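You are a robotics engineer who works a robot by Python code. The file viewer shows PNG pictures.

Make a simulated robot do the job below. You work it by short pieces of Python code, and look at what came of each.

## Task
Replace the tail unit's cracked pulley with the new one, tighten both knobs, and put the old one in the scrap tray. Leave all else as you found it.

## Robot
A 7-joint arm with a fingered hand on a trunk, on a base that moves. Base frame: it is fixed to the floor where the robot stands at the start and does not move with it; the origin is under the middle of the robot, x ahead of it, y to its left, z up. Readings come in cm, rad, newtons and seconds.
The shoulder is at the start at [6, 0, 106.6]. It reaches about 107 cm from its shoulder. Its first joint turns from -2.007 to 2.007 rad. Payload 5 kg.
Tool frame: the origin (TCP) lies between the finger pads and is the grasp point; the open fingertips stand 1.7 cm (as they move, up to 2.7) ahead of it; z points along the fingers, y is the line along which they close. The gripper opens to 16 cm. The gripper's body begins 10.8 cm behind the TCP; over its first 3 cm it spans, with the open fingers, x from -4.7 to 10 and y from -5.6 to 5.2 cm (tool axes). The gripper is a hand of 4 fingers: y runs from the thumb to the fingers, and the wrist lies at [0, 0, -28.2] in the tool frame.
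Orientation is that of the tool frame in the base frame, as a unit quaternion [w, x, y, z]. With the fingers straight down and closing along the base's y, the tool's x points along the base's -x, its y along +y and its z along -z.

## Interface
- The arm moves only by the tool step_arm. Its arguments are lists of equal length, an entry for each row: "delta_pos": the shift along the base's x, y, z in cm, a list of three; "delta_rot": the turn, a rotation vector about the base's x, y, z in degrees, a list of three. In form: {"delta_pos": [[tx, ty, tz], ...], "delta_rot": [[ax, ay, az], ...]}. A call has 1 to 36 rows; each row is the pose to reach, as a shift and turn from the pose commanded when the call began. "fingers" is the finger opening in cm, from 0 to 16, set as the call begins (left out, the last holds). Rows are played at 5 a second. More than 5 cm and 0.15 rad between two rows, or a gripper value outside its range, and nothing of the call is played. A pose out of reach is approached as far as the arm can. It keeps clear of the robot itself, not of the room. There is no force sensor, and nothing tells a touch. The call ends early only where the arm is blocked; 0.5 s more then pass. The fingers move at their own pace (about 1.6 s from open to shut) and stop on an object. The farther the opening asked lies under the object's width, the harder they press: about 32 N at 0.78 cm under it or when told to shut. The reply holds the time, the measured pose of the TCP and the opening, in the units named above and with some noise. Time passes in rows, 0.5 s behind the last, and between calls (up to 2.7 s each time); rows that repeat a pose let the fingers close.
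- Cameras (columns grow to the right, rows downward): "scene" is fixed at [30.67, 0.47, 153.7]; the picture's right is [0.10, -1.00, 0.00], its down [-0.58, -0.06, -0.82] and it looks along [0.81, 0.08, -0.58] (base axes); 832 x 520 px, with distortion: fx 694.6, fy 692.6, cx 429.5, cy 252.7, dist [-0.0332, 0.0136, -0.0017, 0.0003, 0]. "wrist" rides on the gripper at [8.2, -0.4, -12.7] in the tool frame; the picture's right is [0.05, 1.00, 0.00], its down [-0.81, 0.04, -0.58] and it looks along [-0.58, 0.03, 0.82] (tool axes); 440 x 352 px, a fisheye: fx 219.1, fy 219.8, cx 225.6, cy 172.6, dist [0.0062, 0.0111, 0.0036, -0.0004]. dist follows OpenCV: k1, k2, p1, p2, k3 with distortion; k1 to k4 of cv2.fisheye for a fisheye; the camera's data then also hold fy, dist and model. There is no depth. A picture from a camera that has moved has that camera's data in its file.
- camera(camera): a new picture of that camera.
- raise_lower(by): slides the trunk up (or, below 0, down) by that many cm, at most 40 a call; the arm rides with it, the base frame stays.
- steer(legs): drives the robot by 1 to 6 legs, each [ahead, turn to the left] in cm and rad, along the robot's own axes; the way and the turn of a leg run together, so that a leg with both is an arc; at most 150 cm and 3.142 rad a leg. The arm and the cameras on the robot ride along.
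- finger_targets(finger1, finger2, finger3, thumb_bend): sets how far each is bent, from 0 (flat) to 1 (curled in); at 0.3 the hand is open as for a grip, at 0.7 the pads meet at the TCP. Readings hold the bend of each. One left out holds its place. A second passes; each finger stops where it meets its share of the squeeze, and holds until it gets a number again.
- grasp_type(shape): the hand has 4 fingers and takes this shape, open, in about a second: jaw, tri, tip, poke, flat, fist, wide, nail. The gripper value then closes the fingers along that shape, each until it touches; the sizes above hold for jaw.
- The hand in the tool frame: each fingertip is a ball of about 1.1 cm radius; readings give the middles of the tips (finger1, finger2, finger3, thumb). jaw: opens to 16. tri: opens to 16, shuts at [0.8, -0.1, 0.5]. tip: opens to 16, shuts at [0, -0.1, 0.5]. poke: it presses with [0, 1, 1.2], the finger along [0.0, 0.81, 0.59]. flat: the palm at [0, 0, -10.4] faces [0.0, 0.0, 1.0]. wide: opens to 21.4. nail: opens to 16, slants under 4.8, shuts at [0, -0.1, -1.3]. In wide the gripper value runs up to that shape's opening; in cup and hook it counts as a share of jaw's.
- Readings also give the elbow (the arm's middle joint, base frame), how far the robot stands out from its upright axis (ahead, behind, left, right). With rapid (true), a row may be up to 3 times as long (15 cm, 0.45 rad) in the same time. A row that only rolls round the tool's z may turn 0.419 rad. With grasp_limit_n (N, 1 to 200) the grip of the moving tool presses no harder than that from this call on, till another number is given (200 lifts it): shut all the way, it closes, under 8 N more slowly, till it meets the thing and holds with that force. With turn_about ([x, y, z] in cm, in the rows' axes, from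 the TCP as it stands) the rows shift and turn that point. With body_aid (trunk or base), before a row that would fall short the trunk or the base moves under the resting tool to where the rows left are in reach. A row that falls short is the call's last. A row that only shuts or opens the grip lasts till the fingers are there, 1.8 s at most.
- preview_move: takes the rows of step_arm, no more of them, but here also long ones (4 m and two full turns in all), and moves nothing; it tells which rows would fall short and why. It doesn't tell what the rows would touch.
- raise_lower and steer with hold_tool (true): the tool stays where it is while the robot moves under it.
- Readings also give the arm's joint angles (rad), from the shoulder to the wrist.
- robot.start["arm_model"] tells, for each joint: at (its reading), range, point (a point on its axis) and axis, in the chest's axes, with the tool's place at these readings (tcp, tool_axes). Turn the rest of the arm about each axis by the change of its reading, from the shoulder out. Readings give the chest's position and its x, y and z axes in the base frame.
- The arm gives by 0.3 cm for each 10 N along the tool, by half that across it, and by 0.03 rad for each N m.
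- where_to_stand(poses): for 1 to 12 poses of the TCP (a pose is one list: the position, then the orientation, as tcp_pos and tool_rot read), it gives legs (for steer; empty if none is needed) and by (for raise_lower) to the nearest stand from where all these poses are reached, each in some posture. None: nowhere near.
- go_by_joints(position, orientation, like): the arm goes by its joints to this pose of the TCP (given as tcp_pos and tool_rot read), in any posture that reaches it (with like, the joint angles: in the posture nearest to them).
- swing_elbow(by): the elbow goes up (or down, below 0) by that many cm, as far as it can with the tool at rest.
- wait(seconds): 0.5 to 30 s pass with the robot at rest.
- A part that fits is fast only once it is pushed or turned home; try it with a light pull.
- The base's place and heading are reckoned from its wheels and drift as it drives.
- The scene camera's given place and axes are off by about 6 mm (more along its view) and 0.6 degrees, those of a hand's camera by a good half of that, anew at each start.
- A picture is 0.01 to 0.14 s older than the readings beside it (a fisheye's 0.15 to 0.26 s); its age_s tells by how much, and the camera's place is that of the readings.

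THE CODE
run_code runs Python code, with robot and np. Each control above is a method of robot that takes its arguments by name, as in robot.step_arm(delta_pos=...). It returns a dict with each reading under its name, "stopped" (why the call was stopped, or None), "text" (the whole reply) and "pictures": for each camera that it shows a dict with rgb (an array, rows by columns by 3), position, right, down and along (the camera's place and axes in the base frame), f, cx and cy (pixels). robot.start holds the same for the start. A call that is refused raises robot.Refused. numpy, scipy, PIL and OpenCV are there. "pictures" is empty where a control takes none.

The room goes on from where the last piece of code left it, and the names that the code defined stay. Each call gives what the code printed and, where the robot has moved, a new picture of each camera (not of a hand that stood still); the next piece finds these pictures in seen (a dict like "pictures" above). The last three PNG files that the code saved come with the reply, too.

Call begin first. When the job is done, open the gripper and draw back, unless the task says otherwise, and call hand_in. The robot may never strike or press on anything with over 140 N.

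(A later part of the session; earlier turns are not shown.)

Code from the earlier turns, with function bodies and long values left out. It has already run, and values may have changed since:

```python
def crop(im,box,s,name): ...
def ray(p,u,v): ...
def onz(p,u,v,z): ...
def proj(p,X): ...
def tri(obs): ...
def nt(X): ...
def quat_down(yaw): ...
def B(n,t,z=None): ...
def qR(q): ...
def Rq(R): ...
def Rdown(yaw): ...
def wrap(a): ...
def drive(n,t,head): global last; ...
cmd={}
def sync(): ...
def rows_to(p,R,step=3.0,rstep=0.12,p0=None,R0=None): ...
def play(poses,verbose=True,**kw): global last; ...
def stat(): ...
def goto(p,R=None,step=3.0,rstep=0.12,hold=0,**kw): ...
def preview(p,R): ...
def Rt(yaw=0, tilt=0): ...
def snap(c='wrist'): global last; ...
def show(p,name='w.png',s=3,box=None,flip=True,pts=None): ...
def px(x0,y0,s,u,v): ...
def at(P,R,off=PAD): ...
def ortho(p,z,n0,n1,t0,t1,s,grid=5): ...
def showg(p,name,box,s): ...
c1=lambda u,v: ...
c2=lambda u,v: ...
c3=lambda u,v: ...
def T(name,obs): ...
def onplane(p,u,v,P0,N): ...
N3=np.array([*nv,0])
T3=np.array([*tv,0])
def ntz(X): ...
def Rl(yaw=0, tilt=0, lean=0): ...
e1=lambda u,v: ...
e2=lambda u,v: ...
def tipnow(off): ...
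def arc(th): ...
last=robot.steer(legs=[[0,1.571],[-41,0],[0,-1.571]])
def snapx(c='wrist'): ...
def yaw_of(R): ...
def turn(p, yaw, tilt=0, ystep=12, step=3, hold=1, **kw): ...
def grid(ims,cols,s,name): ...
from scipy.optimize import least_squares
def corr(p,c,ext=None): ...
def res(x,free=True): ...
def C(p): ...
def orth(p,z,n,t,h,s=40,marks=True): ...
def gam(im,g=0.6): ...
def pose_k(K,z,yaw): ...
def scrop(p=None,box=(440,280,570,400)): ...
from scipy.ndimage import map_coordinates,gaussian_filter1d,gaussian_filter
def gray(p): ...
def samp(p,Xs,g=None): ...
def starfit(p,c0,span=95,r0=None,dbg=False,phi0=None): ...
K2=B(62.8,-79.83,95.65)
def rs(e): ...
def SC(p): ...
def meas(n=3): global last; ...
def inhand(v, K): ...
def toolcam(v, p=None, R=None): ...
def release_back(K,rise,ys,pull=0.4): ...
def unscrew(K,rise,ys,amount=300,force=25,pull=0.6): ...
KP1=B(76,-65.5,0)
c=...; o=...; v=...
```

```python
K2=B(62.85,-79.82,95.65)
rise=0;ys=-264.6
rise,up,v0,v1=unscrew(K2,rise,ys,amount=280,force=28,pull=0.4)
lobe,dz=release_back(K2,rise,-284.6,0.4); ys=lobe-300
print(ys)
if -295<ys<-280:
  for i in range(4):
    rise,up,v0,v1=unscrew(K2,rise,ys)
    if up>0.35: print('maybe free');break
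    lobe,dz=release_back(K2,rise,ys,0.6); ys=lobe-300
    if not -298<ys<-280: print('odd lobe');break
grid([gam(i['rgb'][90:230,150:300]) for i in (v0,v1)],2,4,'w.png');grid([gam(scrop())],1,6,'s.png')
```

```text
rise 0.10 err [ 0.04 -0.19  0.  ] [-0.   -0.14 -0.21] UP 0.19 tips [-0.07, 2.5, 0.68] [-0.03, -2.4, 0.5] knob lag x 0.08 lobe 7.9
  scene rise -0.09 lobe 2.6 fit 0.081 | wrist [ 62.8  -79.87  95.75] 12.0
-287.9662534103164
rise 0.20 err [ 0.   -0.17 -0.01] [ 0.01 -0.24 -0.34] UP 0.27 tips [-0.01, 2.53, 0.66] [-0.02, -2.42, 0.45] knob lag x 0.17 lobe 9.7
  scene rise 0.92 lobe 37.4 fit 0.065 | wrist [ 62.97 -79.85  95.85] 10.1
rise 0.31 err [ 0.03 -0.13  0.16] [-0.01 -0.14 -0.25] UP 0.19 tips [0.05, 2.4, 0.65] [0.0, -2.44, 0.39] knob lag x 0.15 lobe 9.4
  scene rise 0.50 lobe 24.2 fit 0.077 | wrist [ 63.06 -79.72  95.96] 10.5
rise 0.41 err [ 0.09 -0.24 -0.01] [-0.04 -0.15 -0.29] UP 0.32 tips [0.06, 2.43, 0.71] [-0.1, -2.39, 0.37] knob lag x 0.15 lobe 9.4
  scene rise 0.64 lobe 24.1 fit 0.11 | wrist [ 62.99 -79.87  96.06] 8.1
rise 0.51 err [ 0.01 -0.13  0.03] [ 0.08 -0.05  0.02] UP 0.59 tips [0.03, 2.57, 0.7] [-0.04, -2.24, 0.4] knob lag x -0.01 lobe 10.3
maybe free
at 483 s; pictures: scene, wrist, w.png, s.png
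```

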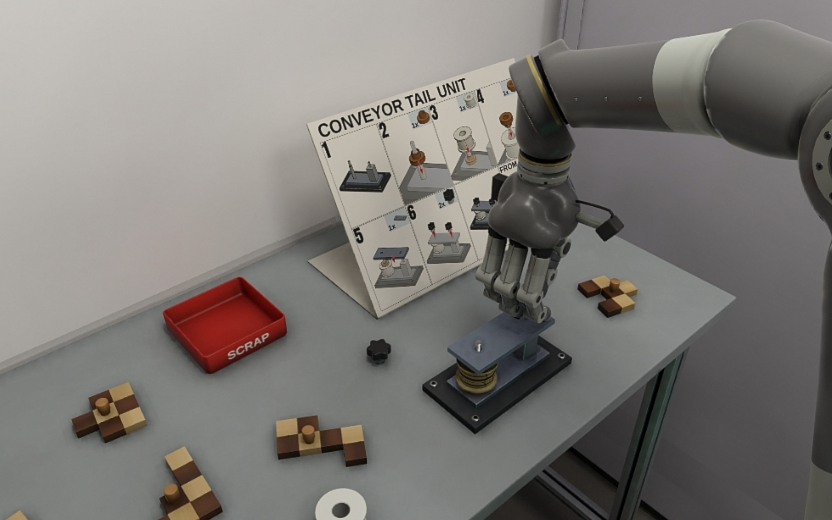

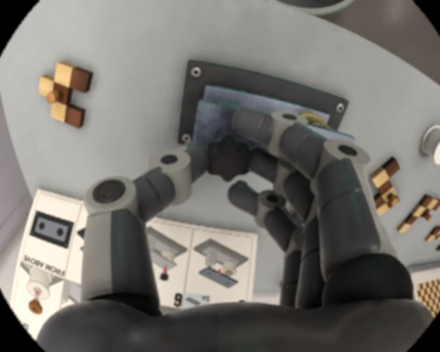

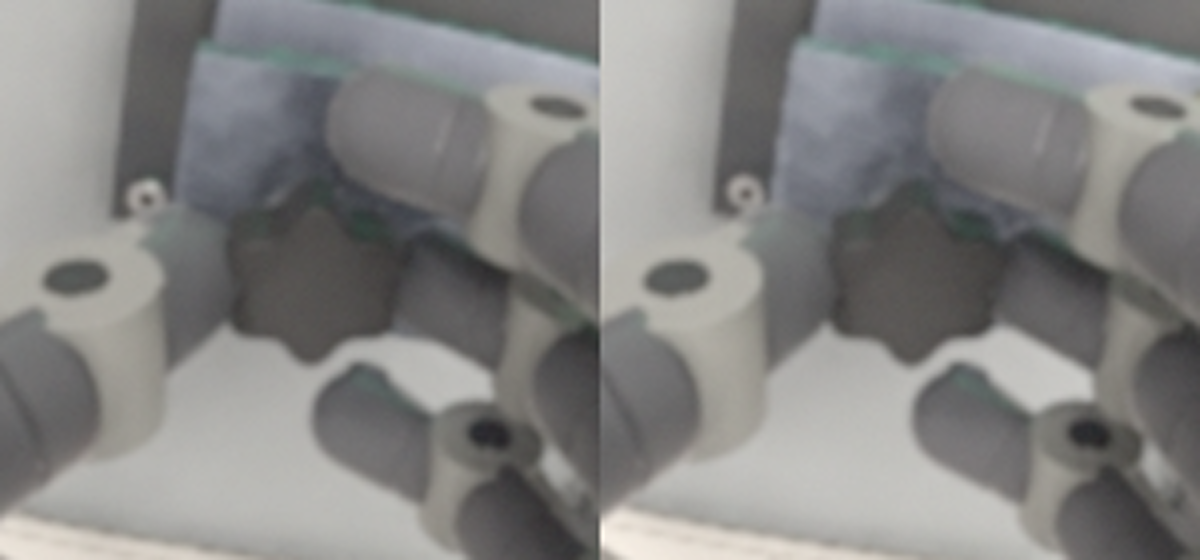

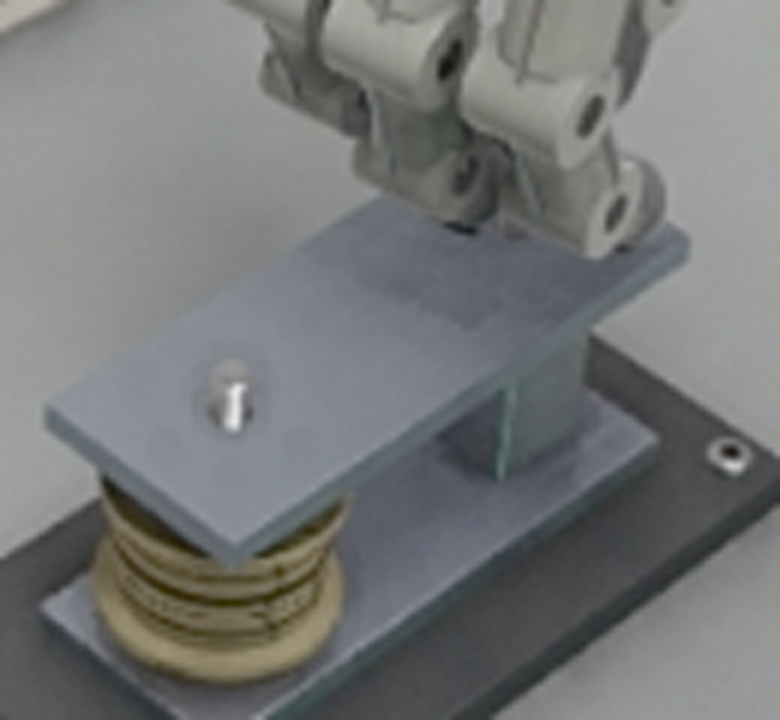

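```python
goto(cmd['p']+[0,0,1.0],step=0.25,hold=1)
goto(cmd['p']+[0,0,1.8],step=0.4,hold=1);print(last['fingertips'])
def touch_down(posef,z0,z1,dz=0.15,thr=0.2,n=2,verbose=True):
    # go down in small steps until the tool lags
    goto(posef(z0),step=1,hold=1,verbose=False);e0=meas(3)[2];z=z0;log=[]
    while z>z1+1e-6:
        z=max(z-dz,z1);goto(posef(z),verbose=False);e=meas(n);log.append((round(z,2),round(e[2]-e0,2)))
        if e[2]-e0>thr:
            if verbose: print('contact: cmd %.2f stop %.2f'%(z,z+e[2]-e0),'e0 %.2f'%e0,e,log)
            return z+e[2]-e0
    if verbose: print('no contact',e0,e,log)
    return None
KP2=B(76,-78,0)
turn(pose_k(KP2,98.6,0)[0],0,step=1.5,ystep=5)
turn(pose_k(KP2,88.2,0)[0],0,step=1.5)
zc=touch_down(lambda z:pose_k(KP2,z,0)[0],87.5,86.5)
grid([gam(scrop(box=(400,240,560,390)))],1,6,'s.png')
```

```text
t 484.9 tcp nt [ 62.8  -79.78] z 97.82 err [-0.03 -0.04  0.11] [-0.2 -0.1  0. ] open 2.05 j [0.365, 0.201, 0.037, 1.726, -0.424, 1.44, -2.464]
t 486.2 tcp nt [ 62.96 -79.93] z 99.54 err [ 0.19 -0.03  0.03] [-0.2  -0.1   0.05] open 1.98 j [0.365, 0.19, 0.037, 1.695, -0.443, 1.496, -2.485]
[[2.96, 1.52, 0.47], [0.03, 2.57, 0.7], [-3.03, 1.43, 0.47], [-0.02, -2.39, 0.34]]
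t 488.5 tcp nt [ 76.03 -77.97] z 99.26 err [0.04 0.   0.11] [-0.13  0.32  0.02] open 2.03 j [0.264, 0.517, 0.044, 1.234, -0.527, 1.672, -2.309]
t 490.4 tcp nt [ 75.9  -77.94] z 88.95 err [-0.07 -0.07  0.2 ] [0.02 0.26 0.02] open 2.03 j [0.248, 0.572, 0.021, 1.412, -0.4, 1.372, -2.197]
contact: cmd 86.60 stop 86.90 e0 0.11 [ 0.02 -0.17  0.41] [(87.35, np.float64(-0.13)), (87.2, np.float64(0.0)), (87.05, np.float64(0.1)), (86.9, np.float64(0.12)), (86.75, np.float64(0.18)), (86.6, np.float64(0.3))]
at 499 s; pictures: scene, wrist, s.png
```

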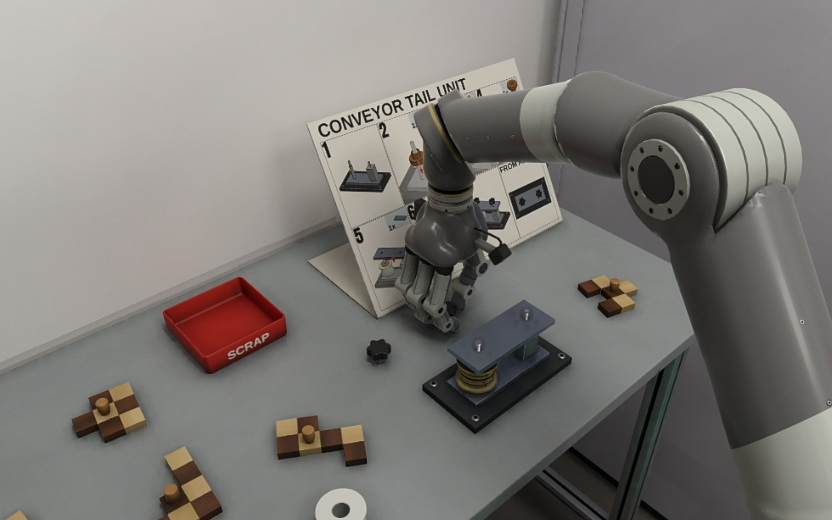

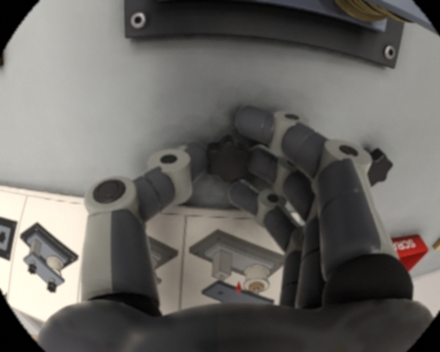

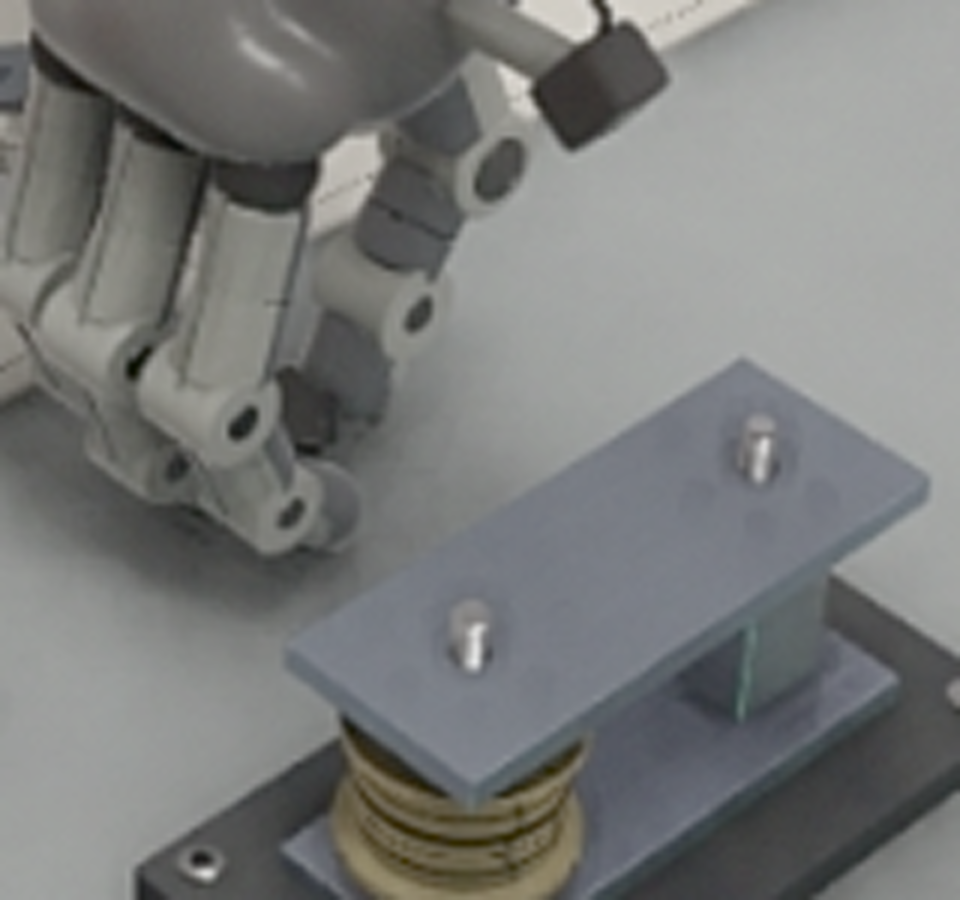

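```python
goto(pose_k(KP2,86.85,0)[0],hold=1,verbose=False)
goto(cmd['p'],fingers=4.6,hold=4)
goto(pose_k(KP2,90,0)[0],step=1,hold=1)
goto(pose_k(KP2,99,0)[0],step=2)
W=[]
turn(B(66,-75.4,99),0,fingers=10,hold=3);W.append(snapx())
turn(B(62.85,-75.4,98),-90,hold=2,ystep=8);W.append(snapx())
turn(B(62.85,-80,97),-90,hold=2);W.append(snapx())
turn(B(60,-47,98),-90,hold=2);W.append(snapx())
S2=snap('scene')
grid([v['rgb'][0:240,100:350] for v in W],2,2.7,'w.png');grid([gam(scrop(S2,box=(400,270,580,440)))],1,6,'s.png')
```

```text
t 501.4 tcp nt [ 76.06 -78.04] z 87.50 err [ 0.11 -0.02  0.1 ] [-0.04  0.11  0.02] open 4.5 j [0.251, 0.586, 0.023, 1.426, -0.389, 1.337, -2.185]
t 502.6 tcp nt [ 75.89 -77.84] z 90.72 err [-0.15 -0.01  0.17] [0.06 0.15 0.02] open 4.51 j [0.25, 0.559, 0.023, 1.388, -0.417, 1.419, -2.215]
t 504.1 tcp nt [ 76.11 -78.09] z 99.68 err [ 0.18 -0.02  0.13] [0.06 0.15 0.02] open 4.51 j [0.246, 0.513, 0.017, 1.227, -0.517, 1.682, -2.323]
t 505.5 tcp nt [ 66.02 -75.61] z 99.12 err [ 0.17 -0.13  0.12] [0.06 0.15 0.02] open 9.92 j [0.258, 0.237, 0.028, 1.644, -0.442, 1.499, -2.25]
t 508.4 tcp nt [ 62.95 -75.5 ] z 98.23 err [0.14 0.   0.23] [ 0.15  0.06 -0.03] open 9.92 j [0.133, 0.164, -0.131, 1.766, -0.387, 1.435, -0.695]
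t 509.4 tcp nt [ 62.83 -80.03] z 97.17 err [ 0.01 -0.03  0.17] [ 0.11 -0.04  0.22] open 9.92 j [0.197, 0.209, -0.166, 1.735, -0.367, 1.421, -0.794]
t 512.4 tcp nt [ 59.99 -46.98] z 97.98 err [-0.03  0.01 -0.02] [ 0.06 -0.15  0.22] open 9.92 j [-0.23, 0.12, 0.138, 1.822, -0.422, 1.419, -0.047]
at 512 s; pictures: scene, wrist, w.png, s.png
```

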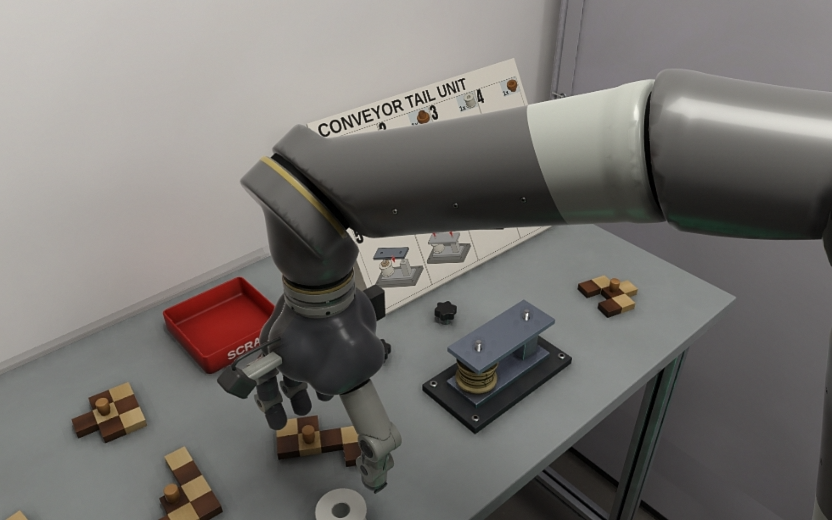

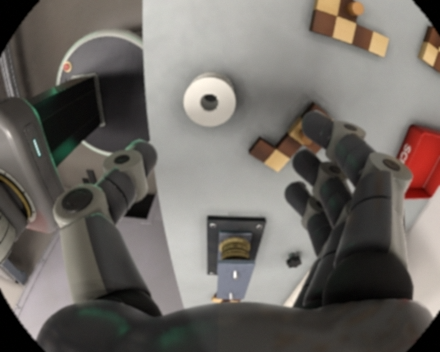

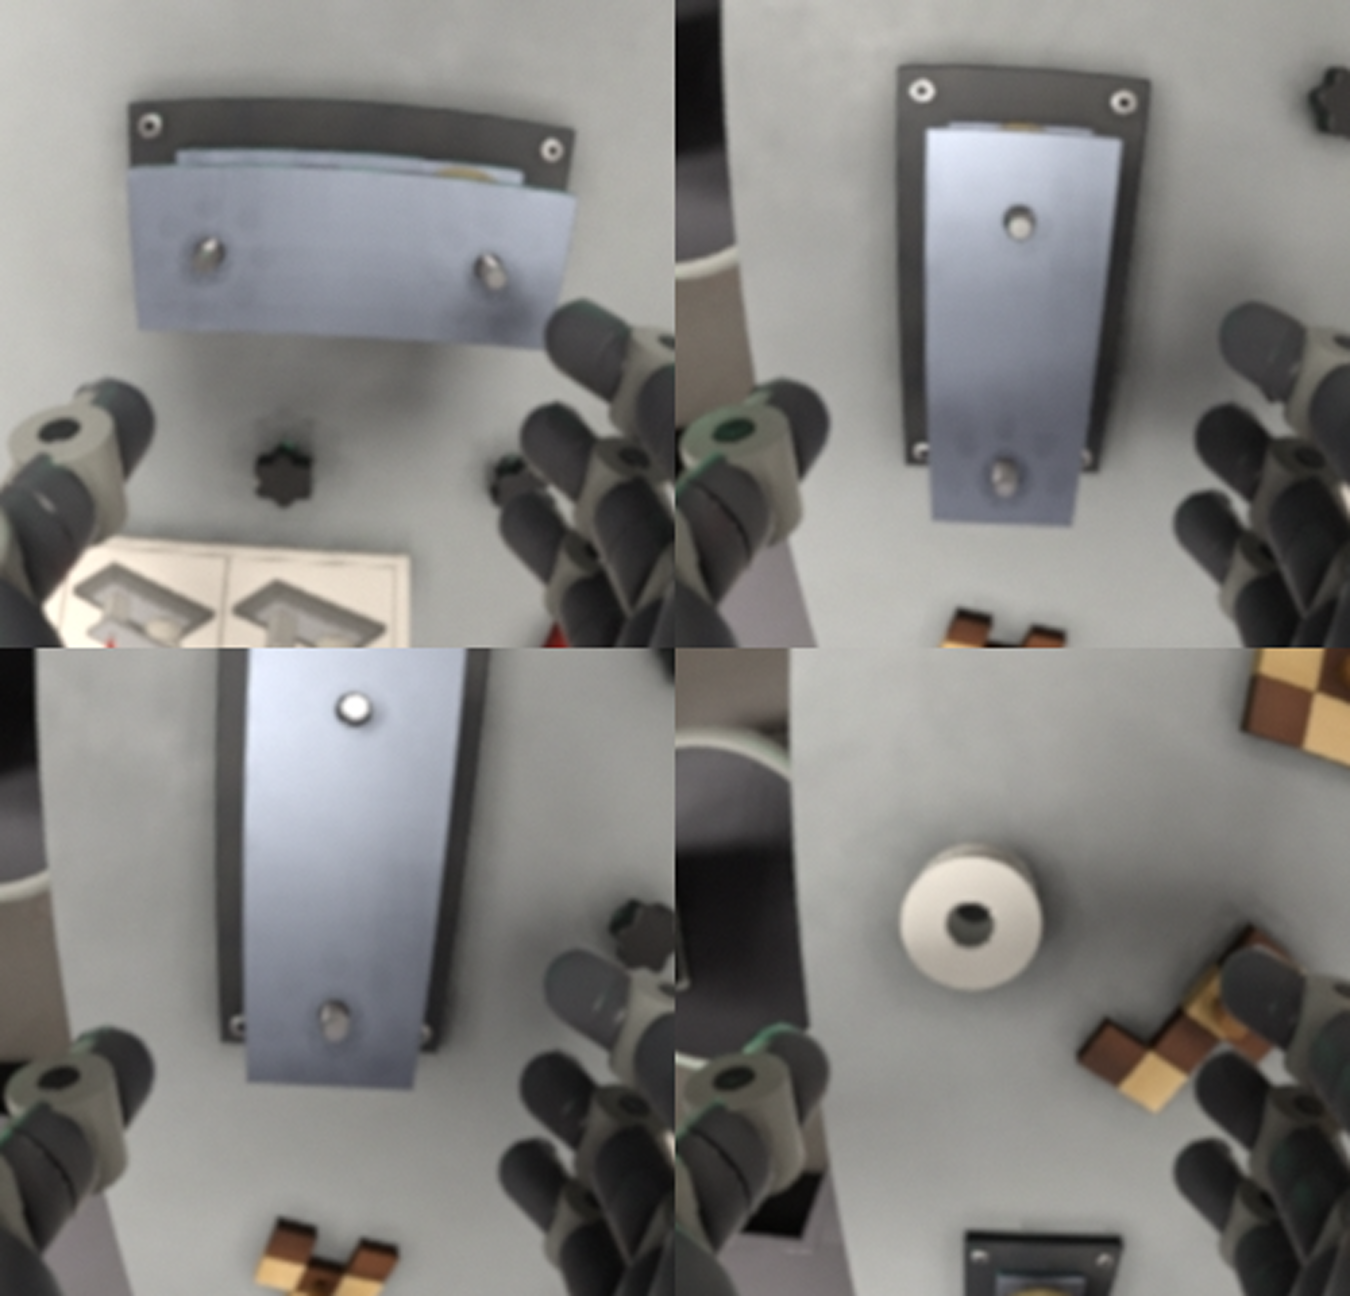

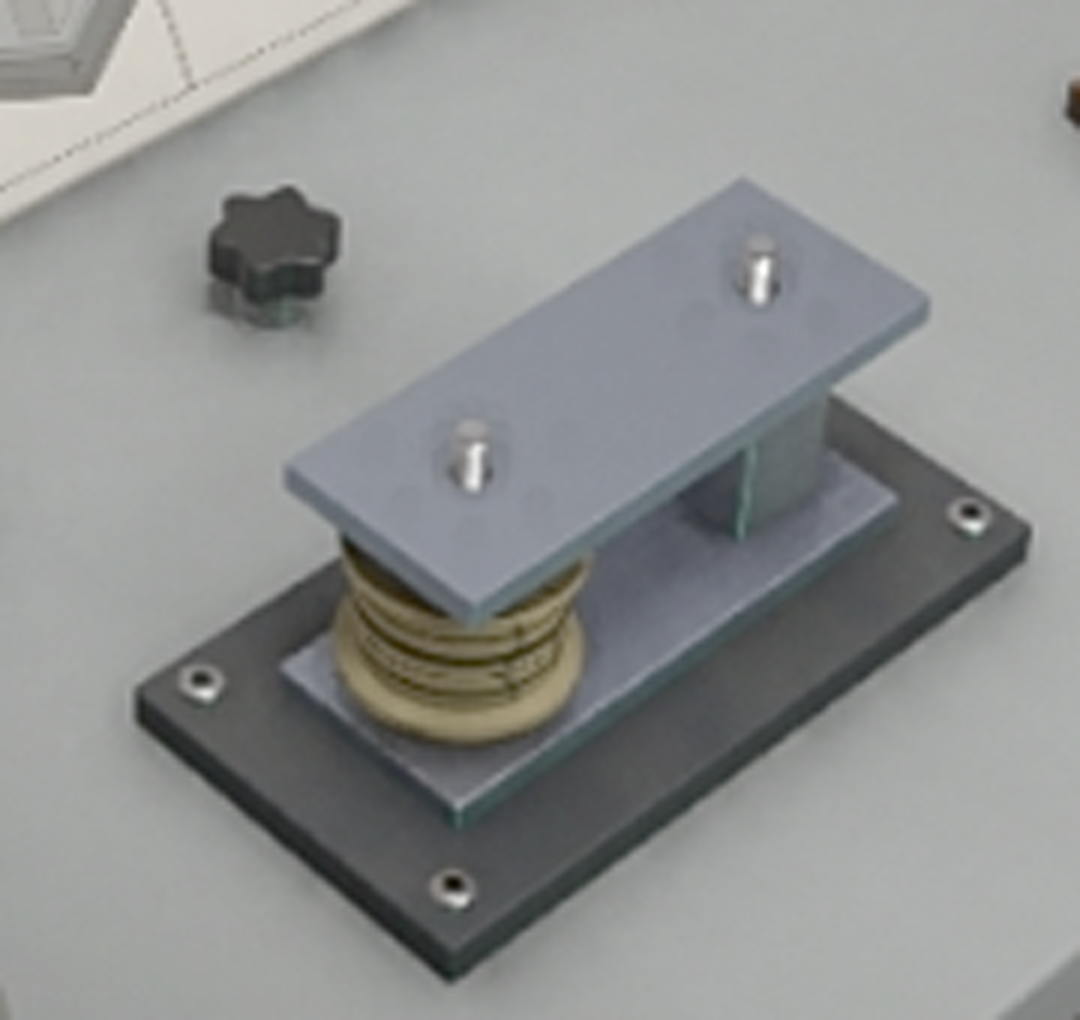

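```python
def edges(p,Pts,Nrm,w,pol=0,g=None,ds=0.02):
    rr=np.arange(-w,w+1e-9,ds)
    X=Pts[:,None,:]+Nrm[:,None,:]*rr[None,:,None]
    if g is None:
        I=np.stack([samp(p,X,p['rgb'][...,k].astype(float)) for k in range(3)],-1)
    else: I=samp(p,X,g)[...,None]
    D=gaussian_filter1d(I,2,axis=1,order=1)
    D=np.linalg.norm(D,axis=2) if pol==0 else pol*D.mean(2)
    k=D.argmax(1);ok=(k>2)&(k<len(rr)-3)
    return rr[k],D.max(1)/ds,ok
def circfit(p,c0,r,pol=0,w=0.5,span=180,free_r=False,center=None,minw=15):
    c=np.array(c0,float)
    for it in range(3):
        d=c-p['position'];a0=np.arctan2(d@T3,d@N3)+np.radians(center or 0)
        ang=a0+np.radians(np.arange(-span,span,4.));U=np.cos(ang)[:,None]*N3+np.sin(ang)[:,None]*T3
        o,wt,ok=edges(p,c+U*r,U,w if it==0 else min(w,0.3),pol);ok&=wt>minw
        A=np.stack([np.cos(ang),np.sin(ang),np.ones(len(ang))],1)[ok]
        s=least_squares(lambda x:np.r_[A@x-o[ok],x[2]*(0.01 if free_r else 30)],np.zeros(3),loss='cauchy',f_scale=0.04)
        c=c+s.x[0]*N3+s.x[1]*T3
        if free_r: r+=s.x[2]
    return c,r,np.median(abs(s.fun)),ok.mean()
def rectfit(p,c0,yaw0=0,L=14.3,Wd=5.55,w=0.4,sides='FBLR',free=False,skip=None):
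    c=np.array(c0,float);yw=np.radians(yaw0)
    for it in range(3):
        en=np.cos(yw)*N3+np.sin(yw)*T3;et=-np.sin(yw)*N3+np.cos(yw)*T3
        Pn=[];Nn=[];A=[]
        for sd in sides:
            if sd in 'FB':
                sg=1 if sd=='B' else -1
                for u in np.arange(-L/2+0.5,L/2-0.4,0.25):
                    if skip and skip(sd,u): continue
                    Pn.append(c+sg*Wd/2*en+u*et);Nn.append(sg*en);A.append([sg,0,-sg*u,0.5,0])
            else:
                sg=1 if sd=='L' else -1
                for u in np.arange(-Wd/2+0.4,Wd/2-0.3,0.15):
                    Pn.append(c+sg*L/2*et+u*en);Nn.append(sg*et);A.append([0,sg,sg*u,0,0.5])
        o,wt,ok=edges(p,np.array(Pn),np.array(Nn),w if it==0 else min(w,0.25));ok&=wt>20;A=np.array(A)[ok]
        k=0.01 if free else 30
        s=least_squares(lambda x:np.r_[A@x-o[ok],x[3:]*k],np.zeros(5),loss='cauchy',f_scale=0.04);x=s.x
        c=c+x[0]*en+x[1]*et;yw+=x[2];Wd+=x[3];L+=x[4]
    return c,np.degrees(yw),L,Wd,np.median(abs(s.fun))
PC=B(62.85,-75.35,93.1)
for v in W[:2]:
    c,*o=rectfit(C(v),PC,free=True);print(ntz(c),np.round(o,2))
c,*o=rectfit(SC(S2),PC,free=True);print(ntz(c),np.round(o,2))
NP=onz(C(W[3]),209,102,88.95)
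c,*o=circfit(C(W[3]),NP,2.65,pol=-1,span=130,free_r=True);print(ntz(c),np.round(o,2))
c,*o=circfit(C(W[3]),NP,0.88,pol=1,free_r=True);print(ntz(c),np.round(o,2));NP=c
print('edge',ntz(onz(C(W[3]),146,100,85)),'chess',ntz(onz(C(W[3]),249,151,86)))
```

```text
[ 62.81 -75.47  93.1 ] [-0.32 14.44  5.59  0.01]
[ 62.78 -75.47  93.1 ] [-0.33 14.4   5.65  0.01]
[ 62.82 -75.38  93.1 ] [-0.33 14.4   5.62  0.01]
[ 58.2  -45.53  88.95] [2.69 0.01 1.  ]
[ 58.17 -45.54  88.95] [0.89 0.   1.  ]
edge [ 50.08 -46.46  85.  ] chess [ 63.35 -52.72  86.  ]
at 512 s; pictures: none, as the robot has not moved
```

```python
PC=B(62.8,-75.42,93.1);yP=-90.33
turn(pose_k(PC,98,yP)[0],yP,fingers=8,hold=1)
turn(pose_k(PC,92.6,yP)[0],yP,step=0.8,hold=2);print(meas())
va=snapx()
goto(cmd['p'],fingers=4.9,grasp_limit_n=25,hold=7);print(last['fingertips'],meas())
vb=snapx()
skipf=lambda sd,u:(sd=='B' and abs(u)<5.2) or (sd=='F' and -3.5<u<1.5)
for v in (va,vb):
    c,*o=rectfit(toolcam(v),PC,L=14.4,Wd=5.6,skip=skipf);print(ntz(c),np.round(o,2))
grid([gam(scrop(box=(420,260,580,420)))],1,6,'s.png')
```

```text
t 514.8 tcp nt [ 63.03 -75.38] z 98.44 err [ 0.1   0.16 -0.11] [0.49 0.3  0.15] open 7.98 j [0.14, 0.162, -0.129, 1.756, -0.387, 1.454, -0.703]
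t 516.7 tcp nt [ 62.77 -75.38] z 93.24 err [-0.08 -0.03  0.09] [0.19 0.17 0.15] open 7.98 j [0.14, 0.204, -0.127, 1.843, -0.325, 1.29, -0.648]
[-0.07  0.04  0.1 ]
t 520.2 tcp nt [ 62.79 -75.38] z 93.24 err [-0.07 -0.02  0.09] [0.3  0.13 0.15] open 5.12 j [0.14, 0.204, -0.127, 1.843, -0.325, 1.29, -0.648]
[[3.07, 3.58, 0.57], [-0.03, 3.55, 0.63], [-3.0, 3.63, 0.64], [-0.01, -3.93, 0.44]] [-0.06  0.04  0.09]
[ 62.68 -75.34  93.1 ] [-0.47 14.4   5.6   0.01]
[ 62.73 -75.35  93.1 ] [-0.53 14.4   5.6   0.01]
at 521 s; pictures: scene, wrist, s.png
```

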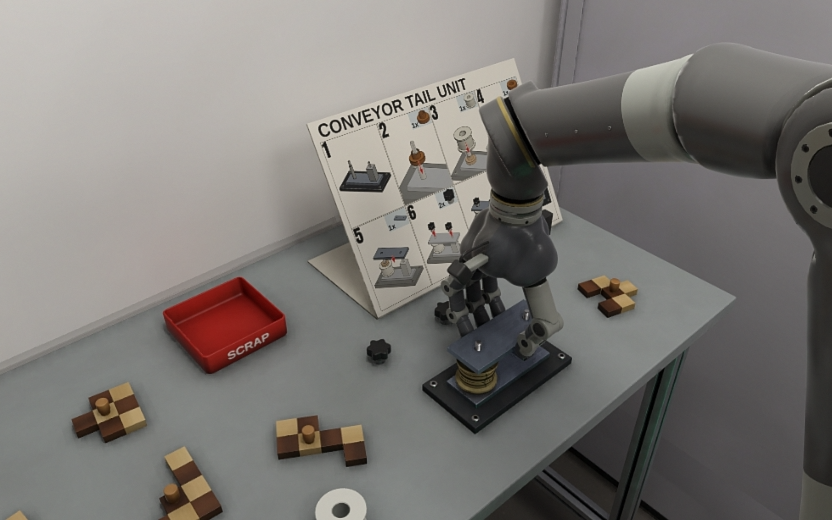

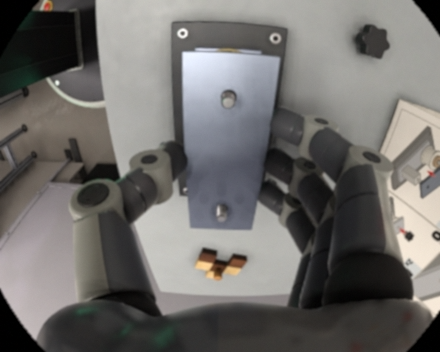

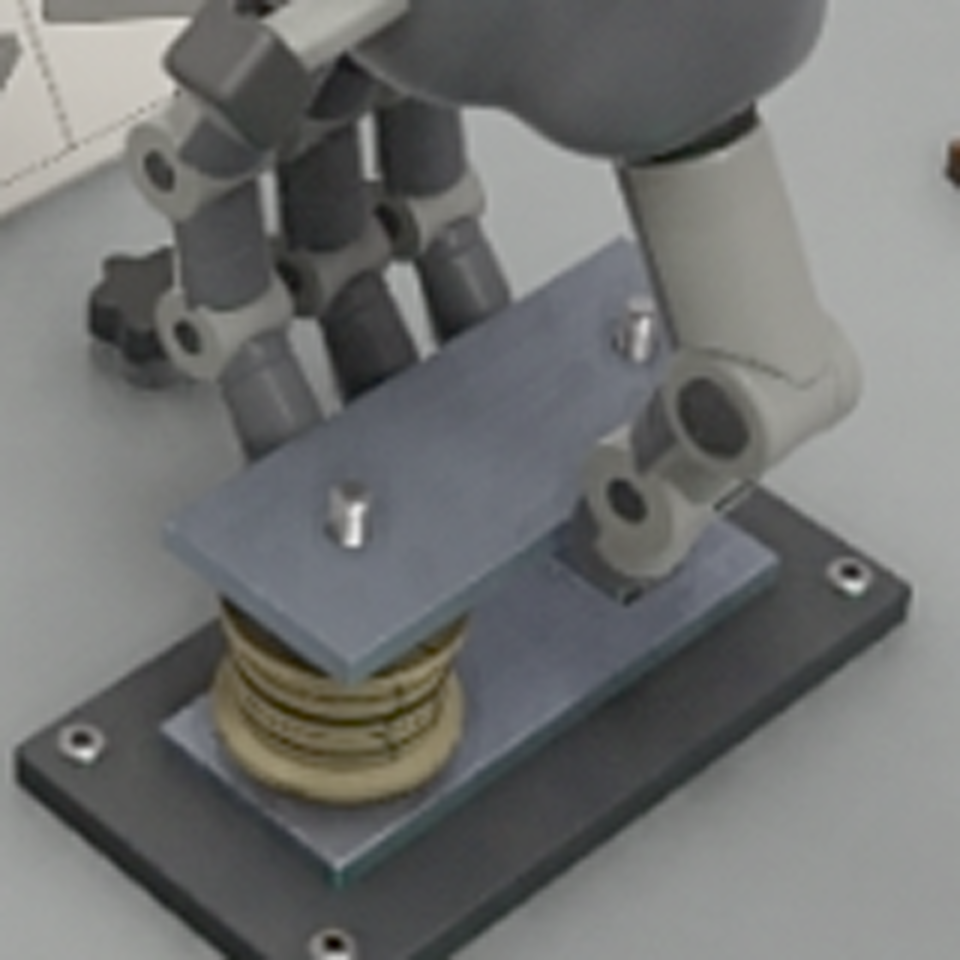

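```python
REFP=dict(p=cmd['p'].copy(),R=cmd['R'],v=vb,joints=last['joint angles'])
ims=[];tot=0
for dz in (0.6,0.8,1.2):
    goto(cmd['p']+[0,0,dz],step=0.2,hold=1,verbose=False);tot+=dz;e=meas(2)
    v=snapx();c,*o=rectfit(toolcam(v),PC+[0,0,tot],L=14.4,Wd=5.6,skip=skipf);print(tot,e,ntz(c),np.round(o,2),last['opening'])
    ims.append(v['rgb'][20:260,150:310])
    if e[2]<-0.35: break
grid(ims,3,3,'w.png');grid([gam(scrop(box=(420,260,580,420)))],1,6,'s.png')
```

```text
0.6 [ 0.02 -0.14  0.04] [ 62.73 -75.35  93.7 ] [-0.49 14.4   5.6   0.01] 5.15
1.4 [ 0.08 -0.    0.12] [ 62.73 -75.35  94.5 ] [-0.46 14.4   5.6   0.01] 5.15
2.5999999999999996 [0.15 0.05 0.15] [ 62.73 -75.35  95.7 ] [-0.46 14.4   5.6   0.01] 5.15
at 527 s; pictures: scene, wrist, w.png, s.png
```

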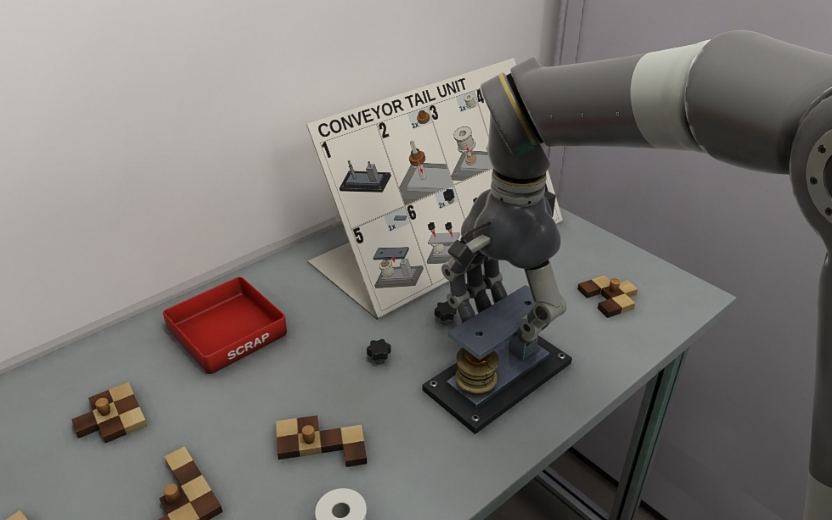

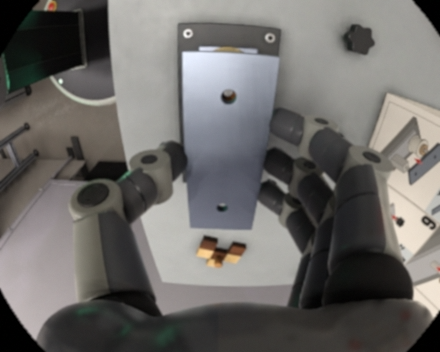

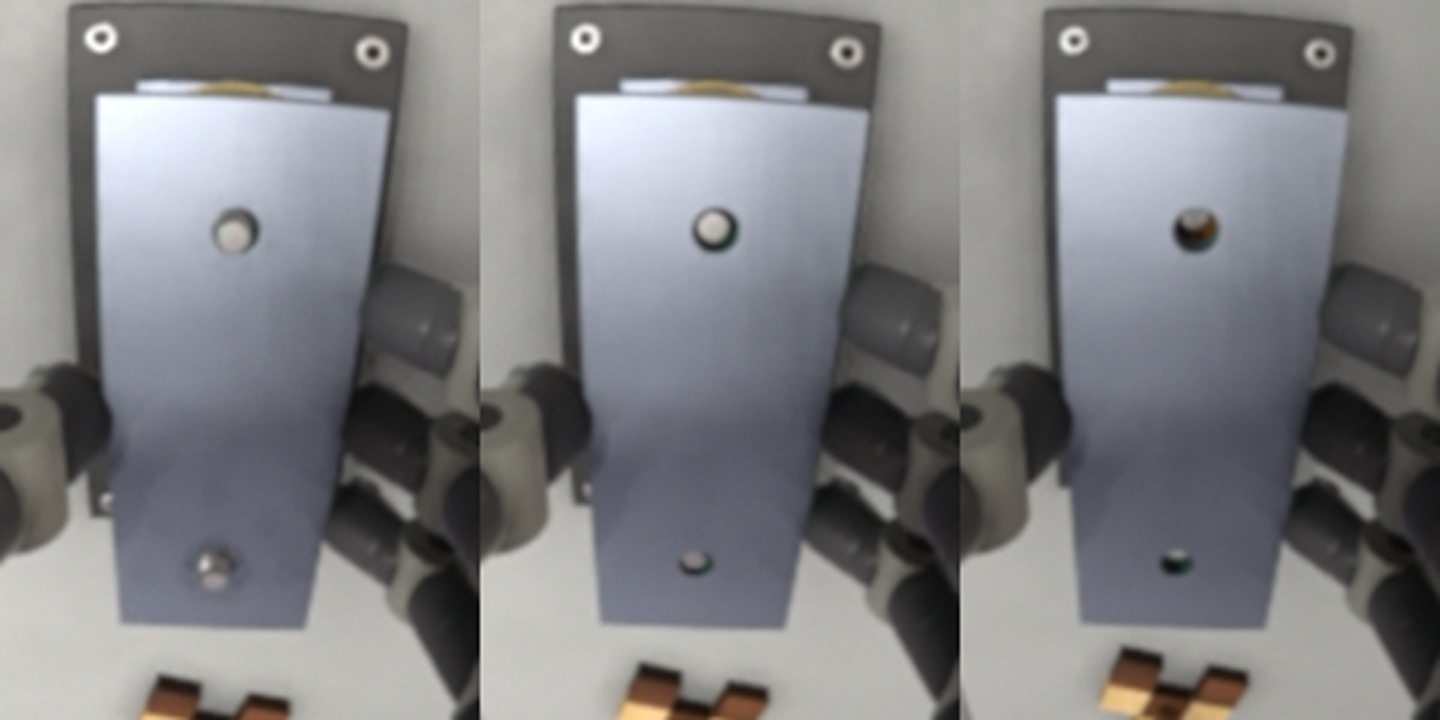

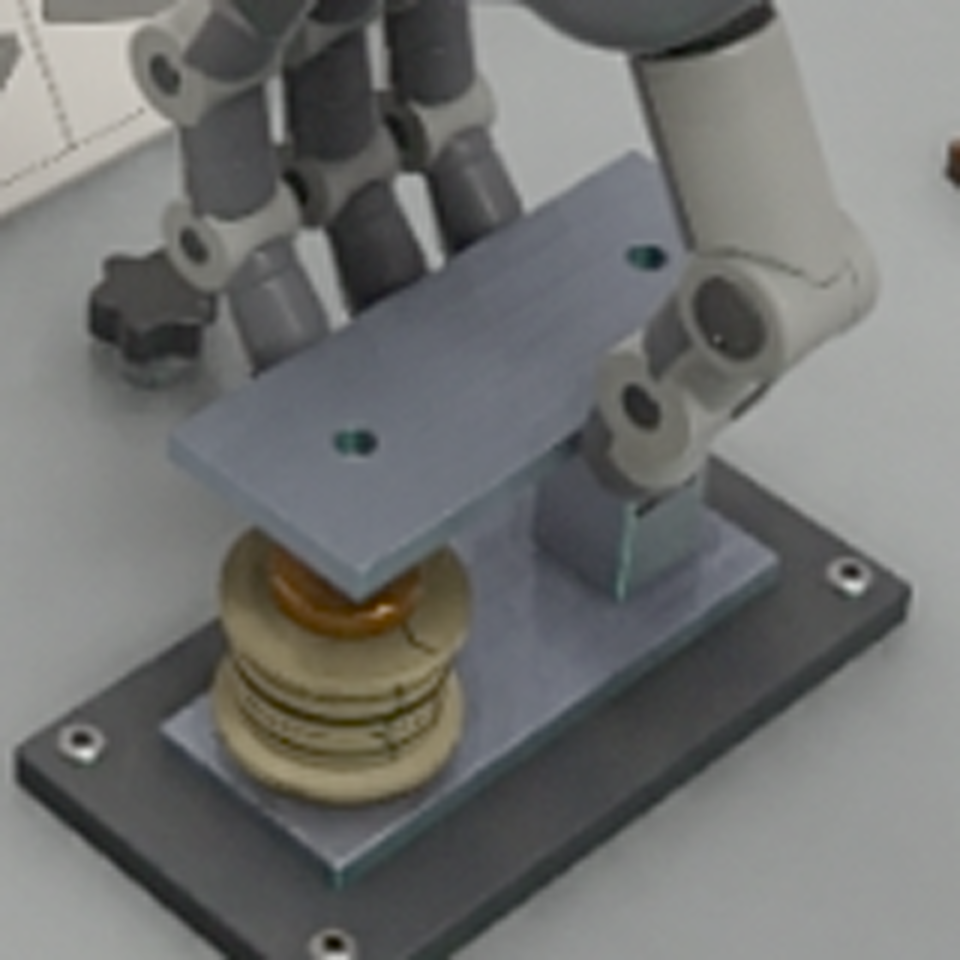

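```python
goto(pose_k(PC,97,yP)[0],step=0.6,verbose=False)
NPo=NP+B(0.07,-0.07,0)
goto(pose_k(NPo,97,yP)[0],step=1.5)
goto(pose_k(NPo,90.6,yP)[0],step=1,hold=1)
v=snapx();c,*o=rectfit(toolcam(v),[NP[0],NP[1],91.1],L=14.4,Wd=5.6,skip=skipf);print(ntz(c),np.round(o,2),last['opening'])
zc=touch_down(lambda z:pose_k(NPo,z,yP)[0],89.8,88.6)
grid([gam(scrop(box=(260,380,440,520)))],1,5,'s.png')
```

```text
t 532.6 tcp nt [ 58.2  -45.62] z 97.64 err [-0.06 -0.07  0.09] [0.04 0.11 0.04] open 5.15 j [-0.244, 0.096, 0.166, 1.864, -0.414, 1.396, 0.01]
t 534.4 tcp nt [ 58.42 -45.64] z 91.29 err [0.11 0.07 0.14] [ 0.26  0.02 -0.06] open 5.15 j [-0.246, 0.155, 0.166, 1.962, -0.356, 1.201, 0.086]
[ 58.19 -45.55  91.1 ] [-0.69 14.4   5.6   0.01] 5.15
contact: cmd 88.75 stop 89.02 e0 0.13 [ 0.03 -0.1   0.4 ] [(89.65, np.float64(0.05)), (89.5, np.float64(-0.04)), (89.35, np.float64(-0.13)), (89.2, np.float64(-0.06)), (89.05, np.float64(-0.05)), (88.9, np.float64(0.16)), (88.75, np.float64(0.27))]
at 544 s; pictures: scene, wrist, s.png
```

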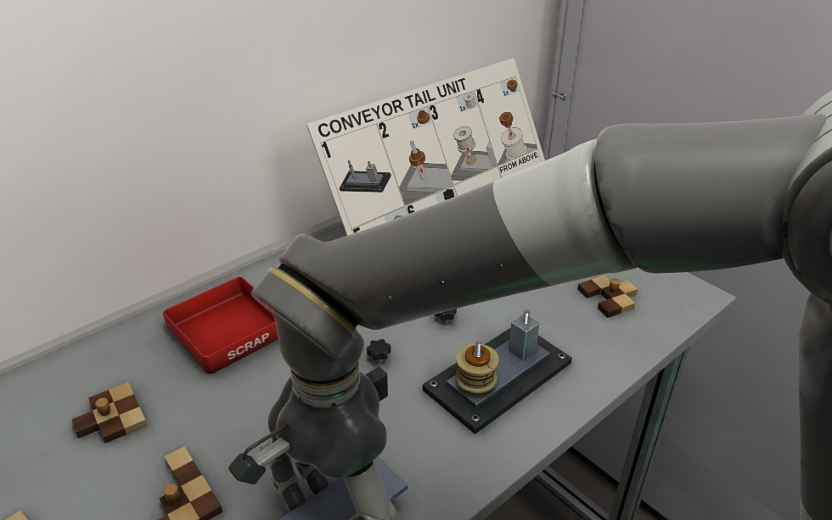

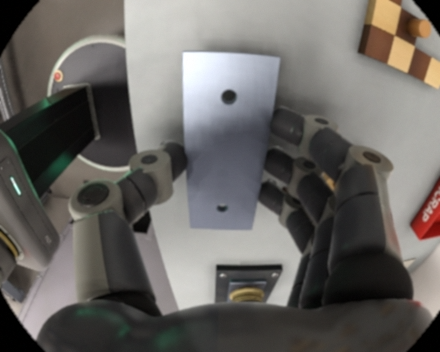

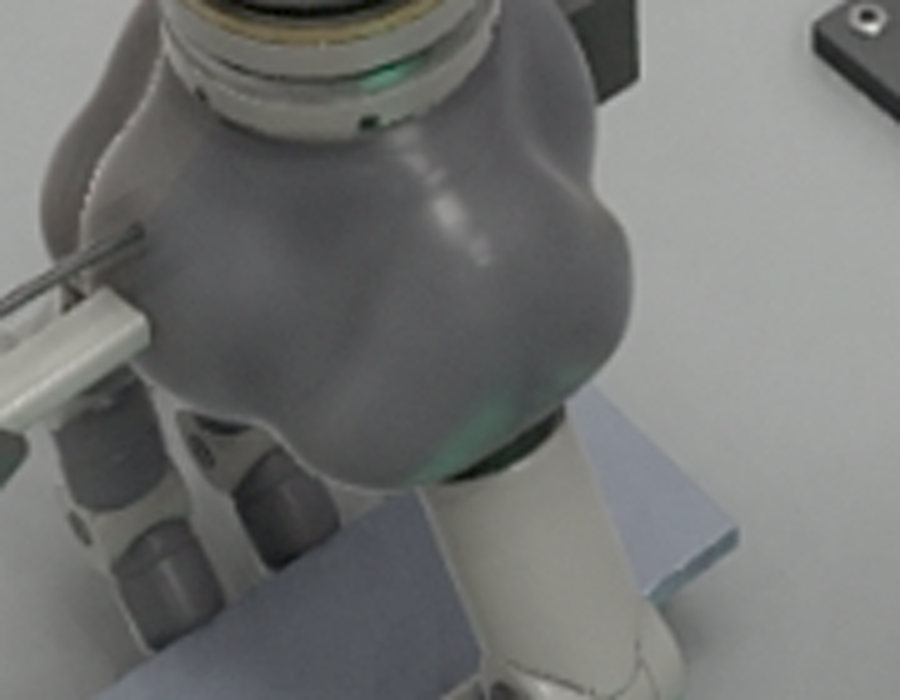

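```python
goto(pose_k(NPo,88.98,yP)[0],hold=1,verbose=False)
goto(cmd['p'],fingers=7.6,hold=4)
goto(pose_k(NPo,93,yP)[0],step=1,hold=1)
v=snapx();c,*o=rectfit(C(v),[NP[0],NP[1],89.55],L=14.4,Wd=5.6);print(ntz(c),np.round(o,2));PP1=c
goto(pose_k(NPo,98,yP)[0],step=2)
U_=[]
turn(B(62.85,-68,97),-90,25,hold=2);U_.append(snapx())
turn(B(62.85,-72,97),-90,0,hold=2);U_.append(snapx())
turn(B(60,-72,97),0,30,hold=2,ystep=7);U_.append(snapx())
turn(B(66,-75,98),0,0,hold=2,ystep=7);U_.append(snapx())
goto(B(66,-88,106),hold=1)
S3=snap('scene')
grid([v['rgb'][40:240,120:340] for v in U_],2,3.2,'w.png');grid([gam(scrop(S3,box=(435,295,565,415)))],1,9,'s.png')
```

```text
t 546.2 tcp nt [ 58.33 -45.68] z 89.73 err [ 0.08 -0.02  0.2 ] [0.19 0.17 0.04] open 7.45 j [-0.248, 0.176, 0.166, 1.983, -0.344, 1.15, 0.106]
t 547.6 tcp nt [ 58.25 -45.65] z 93.63 err [ 0.   -0.06  0.08] [0.3  0.13 0.04] open 7.45 j [-0.244, 0.129, 0.166, 1.929, -0.374, 1.272, 0.056]
[ 58.25 -45.63  89.55] [-0.46 14.4   5.6   0.01]
t 548.7 tcp nt [ 58.29 -45.61] z 98.62 err [ 0.   -0.    0.07] [0.3  0.13 0.04] open 7.46 j [-0.241, 0.089, 0.166, 1.845, -0.419, 1.426, -0.005]
t 550.9 tcp nt [ 62.91 -68.1 ] z 97.15 err [ 0.11 -0.02  0.15] [0.2  0.29 0.02] open 7.46 j [-0.138, 0.164, 0.017, 1.861, -0.874, 1.447, -0.089]
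t 552.9 tcp nt [ 62.93 -72.04] z 97.20 err [0.08 0.03 0.2 ] [ 0.04  0.11 -0.03] open 7.46 j [0.12, 0.155, -0.068, 1.803, -0.387, 1.403, -0.604]
t 556.0 tcp nt [ 59.98 -72.06] z 97.05 err [ 0.03 -0.06  0.05] [-0.34  0.   -0.01] open 7.46 j [-0.056, -0.241, -0.298, 2.313, -0.056, 0.649, -2.084]
t 558.3 tcp nt [ 66.   -75.07] z 98.00 err [ 0.05 -0.05  0.  ] [-0.15  0.06  0.02] open 7.46 j [-0.03, 0.251, -0.304, 1.665, -0.349, 1.471, -2.299]
t 560.2 tcp nt [ 66.15 -88.12] z 106.12 err [0.2  0.03 0.12] [-0.15  0.06  0.02] open 7.49 j [0.19, 0.353, -0.361, 1.33, -0.436, 1.787, -2.683]
at 560 s; pictures: scene, wrist, w.png, s.png
```

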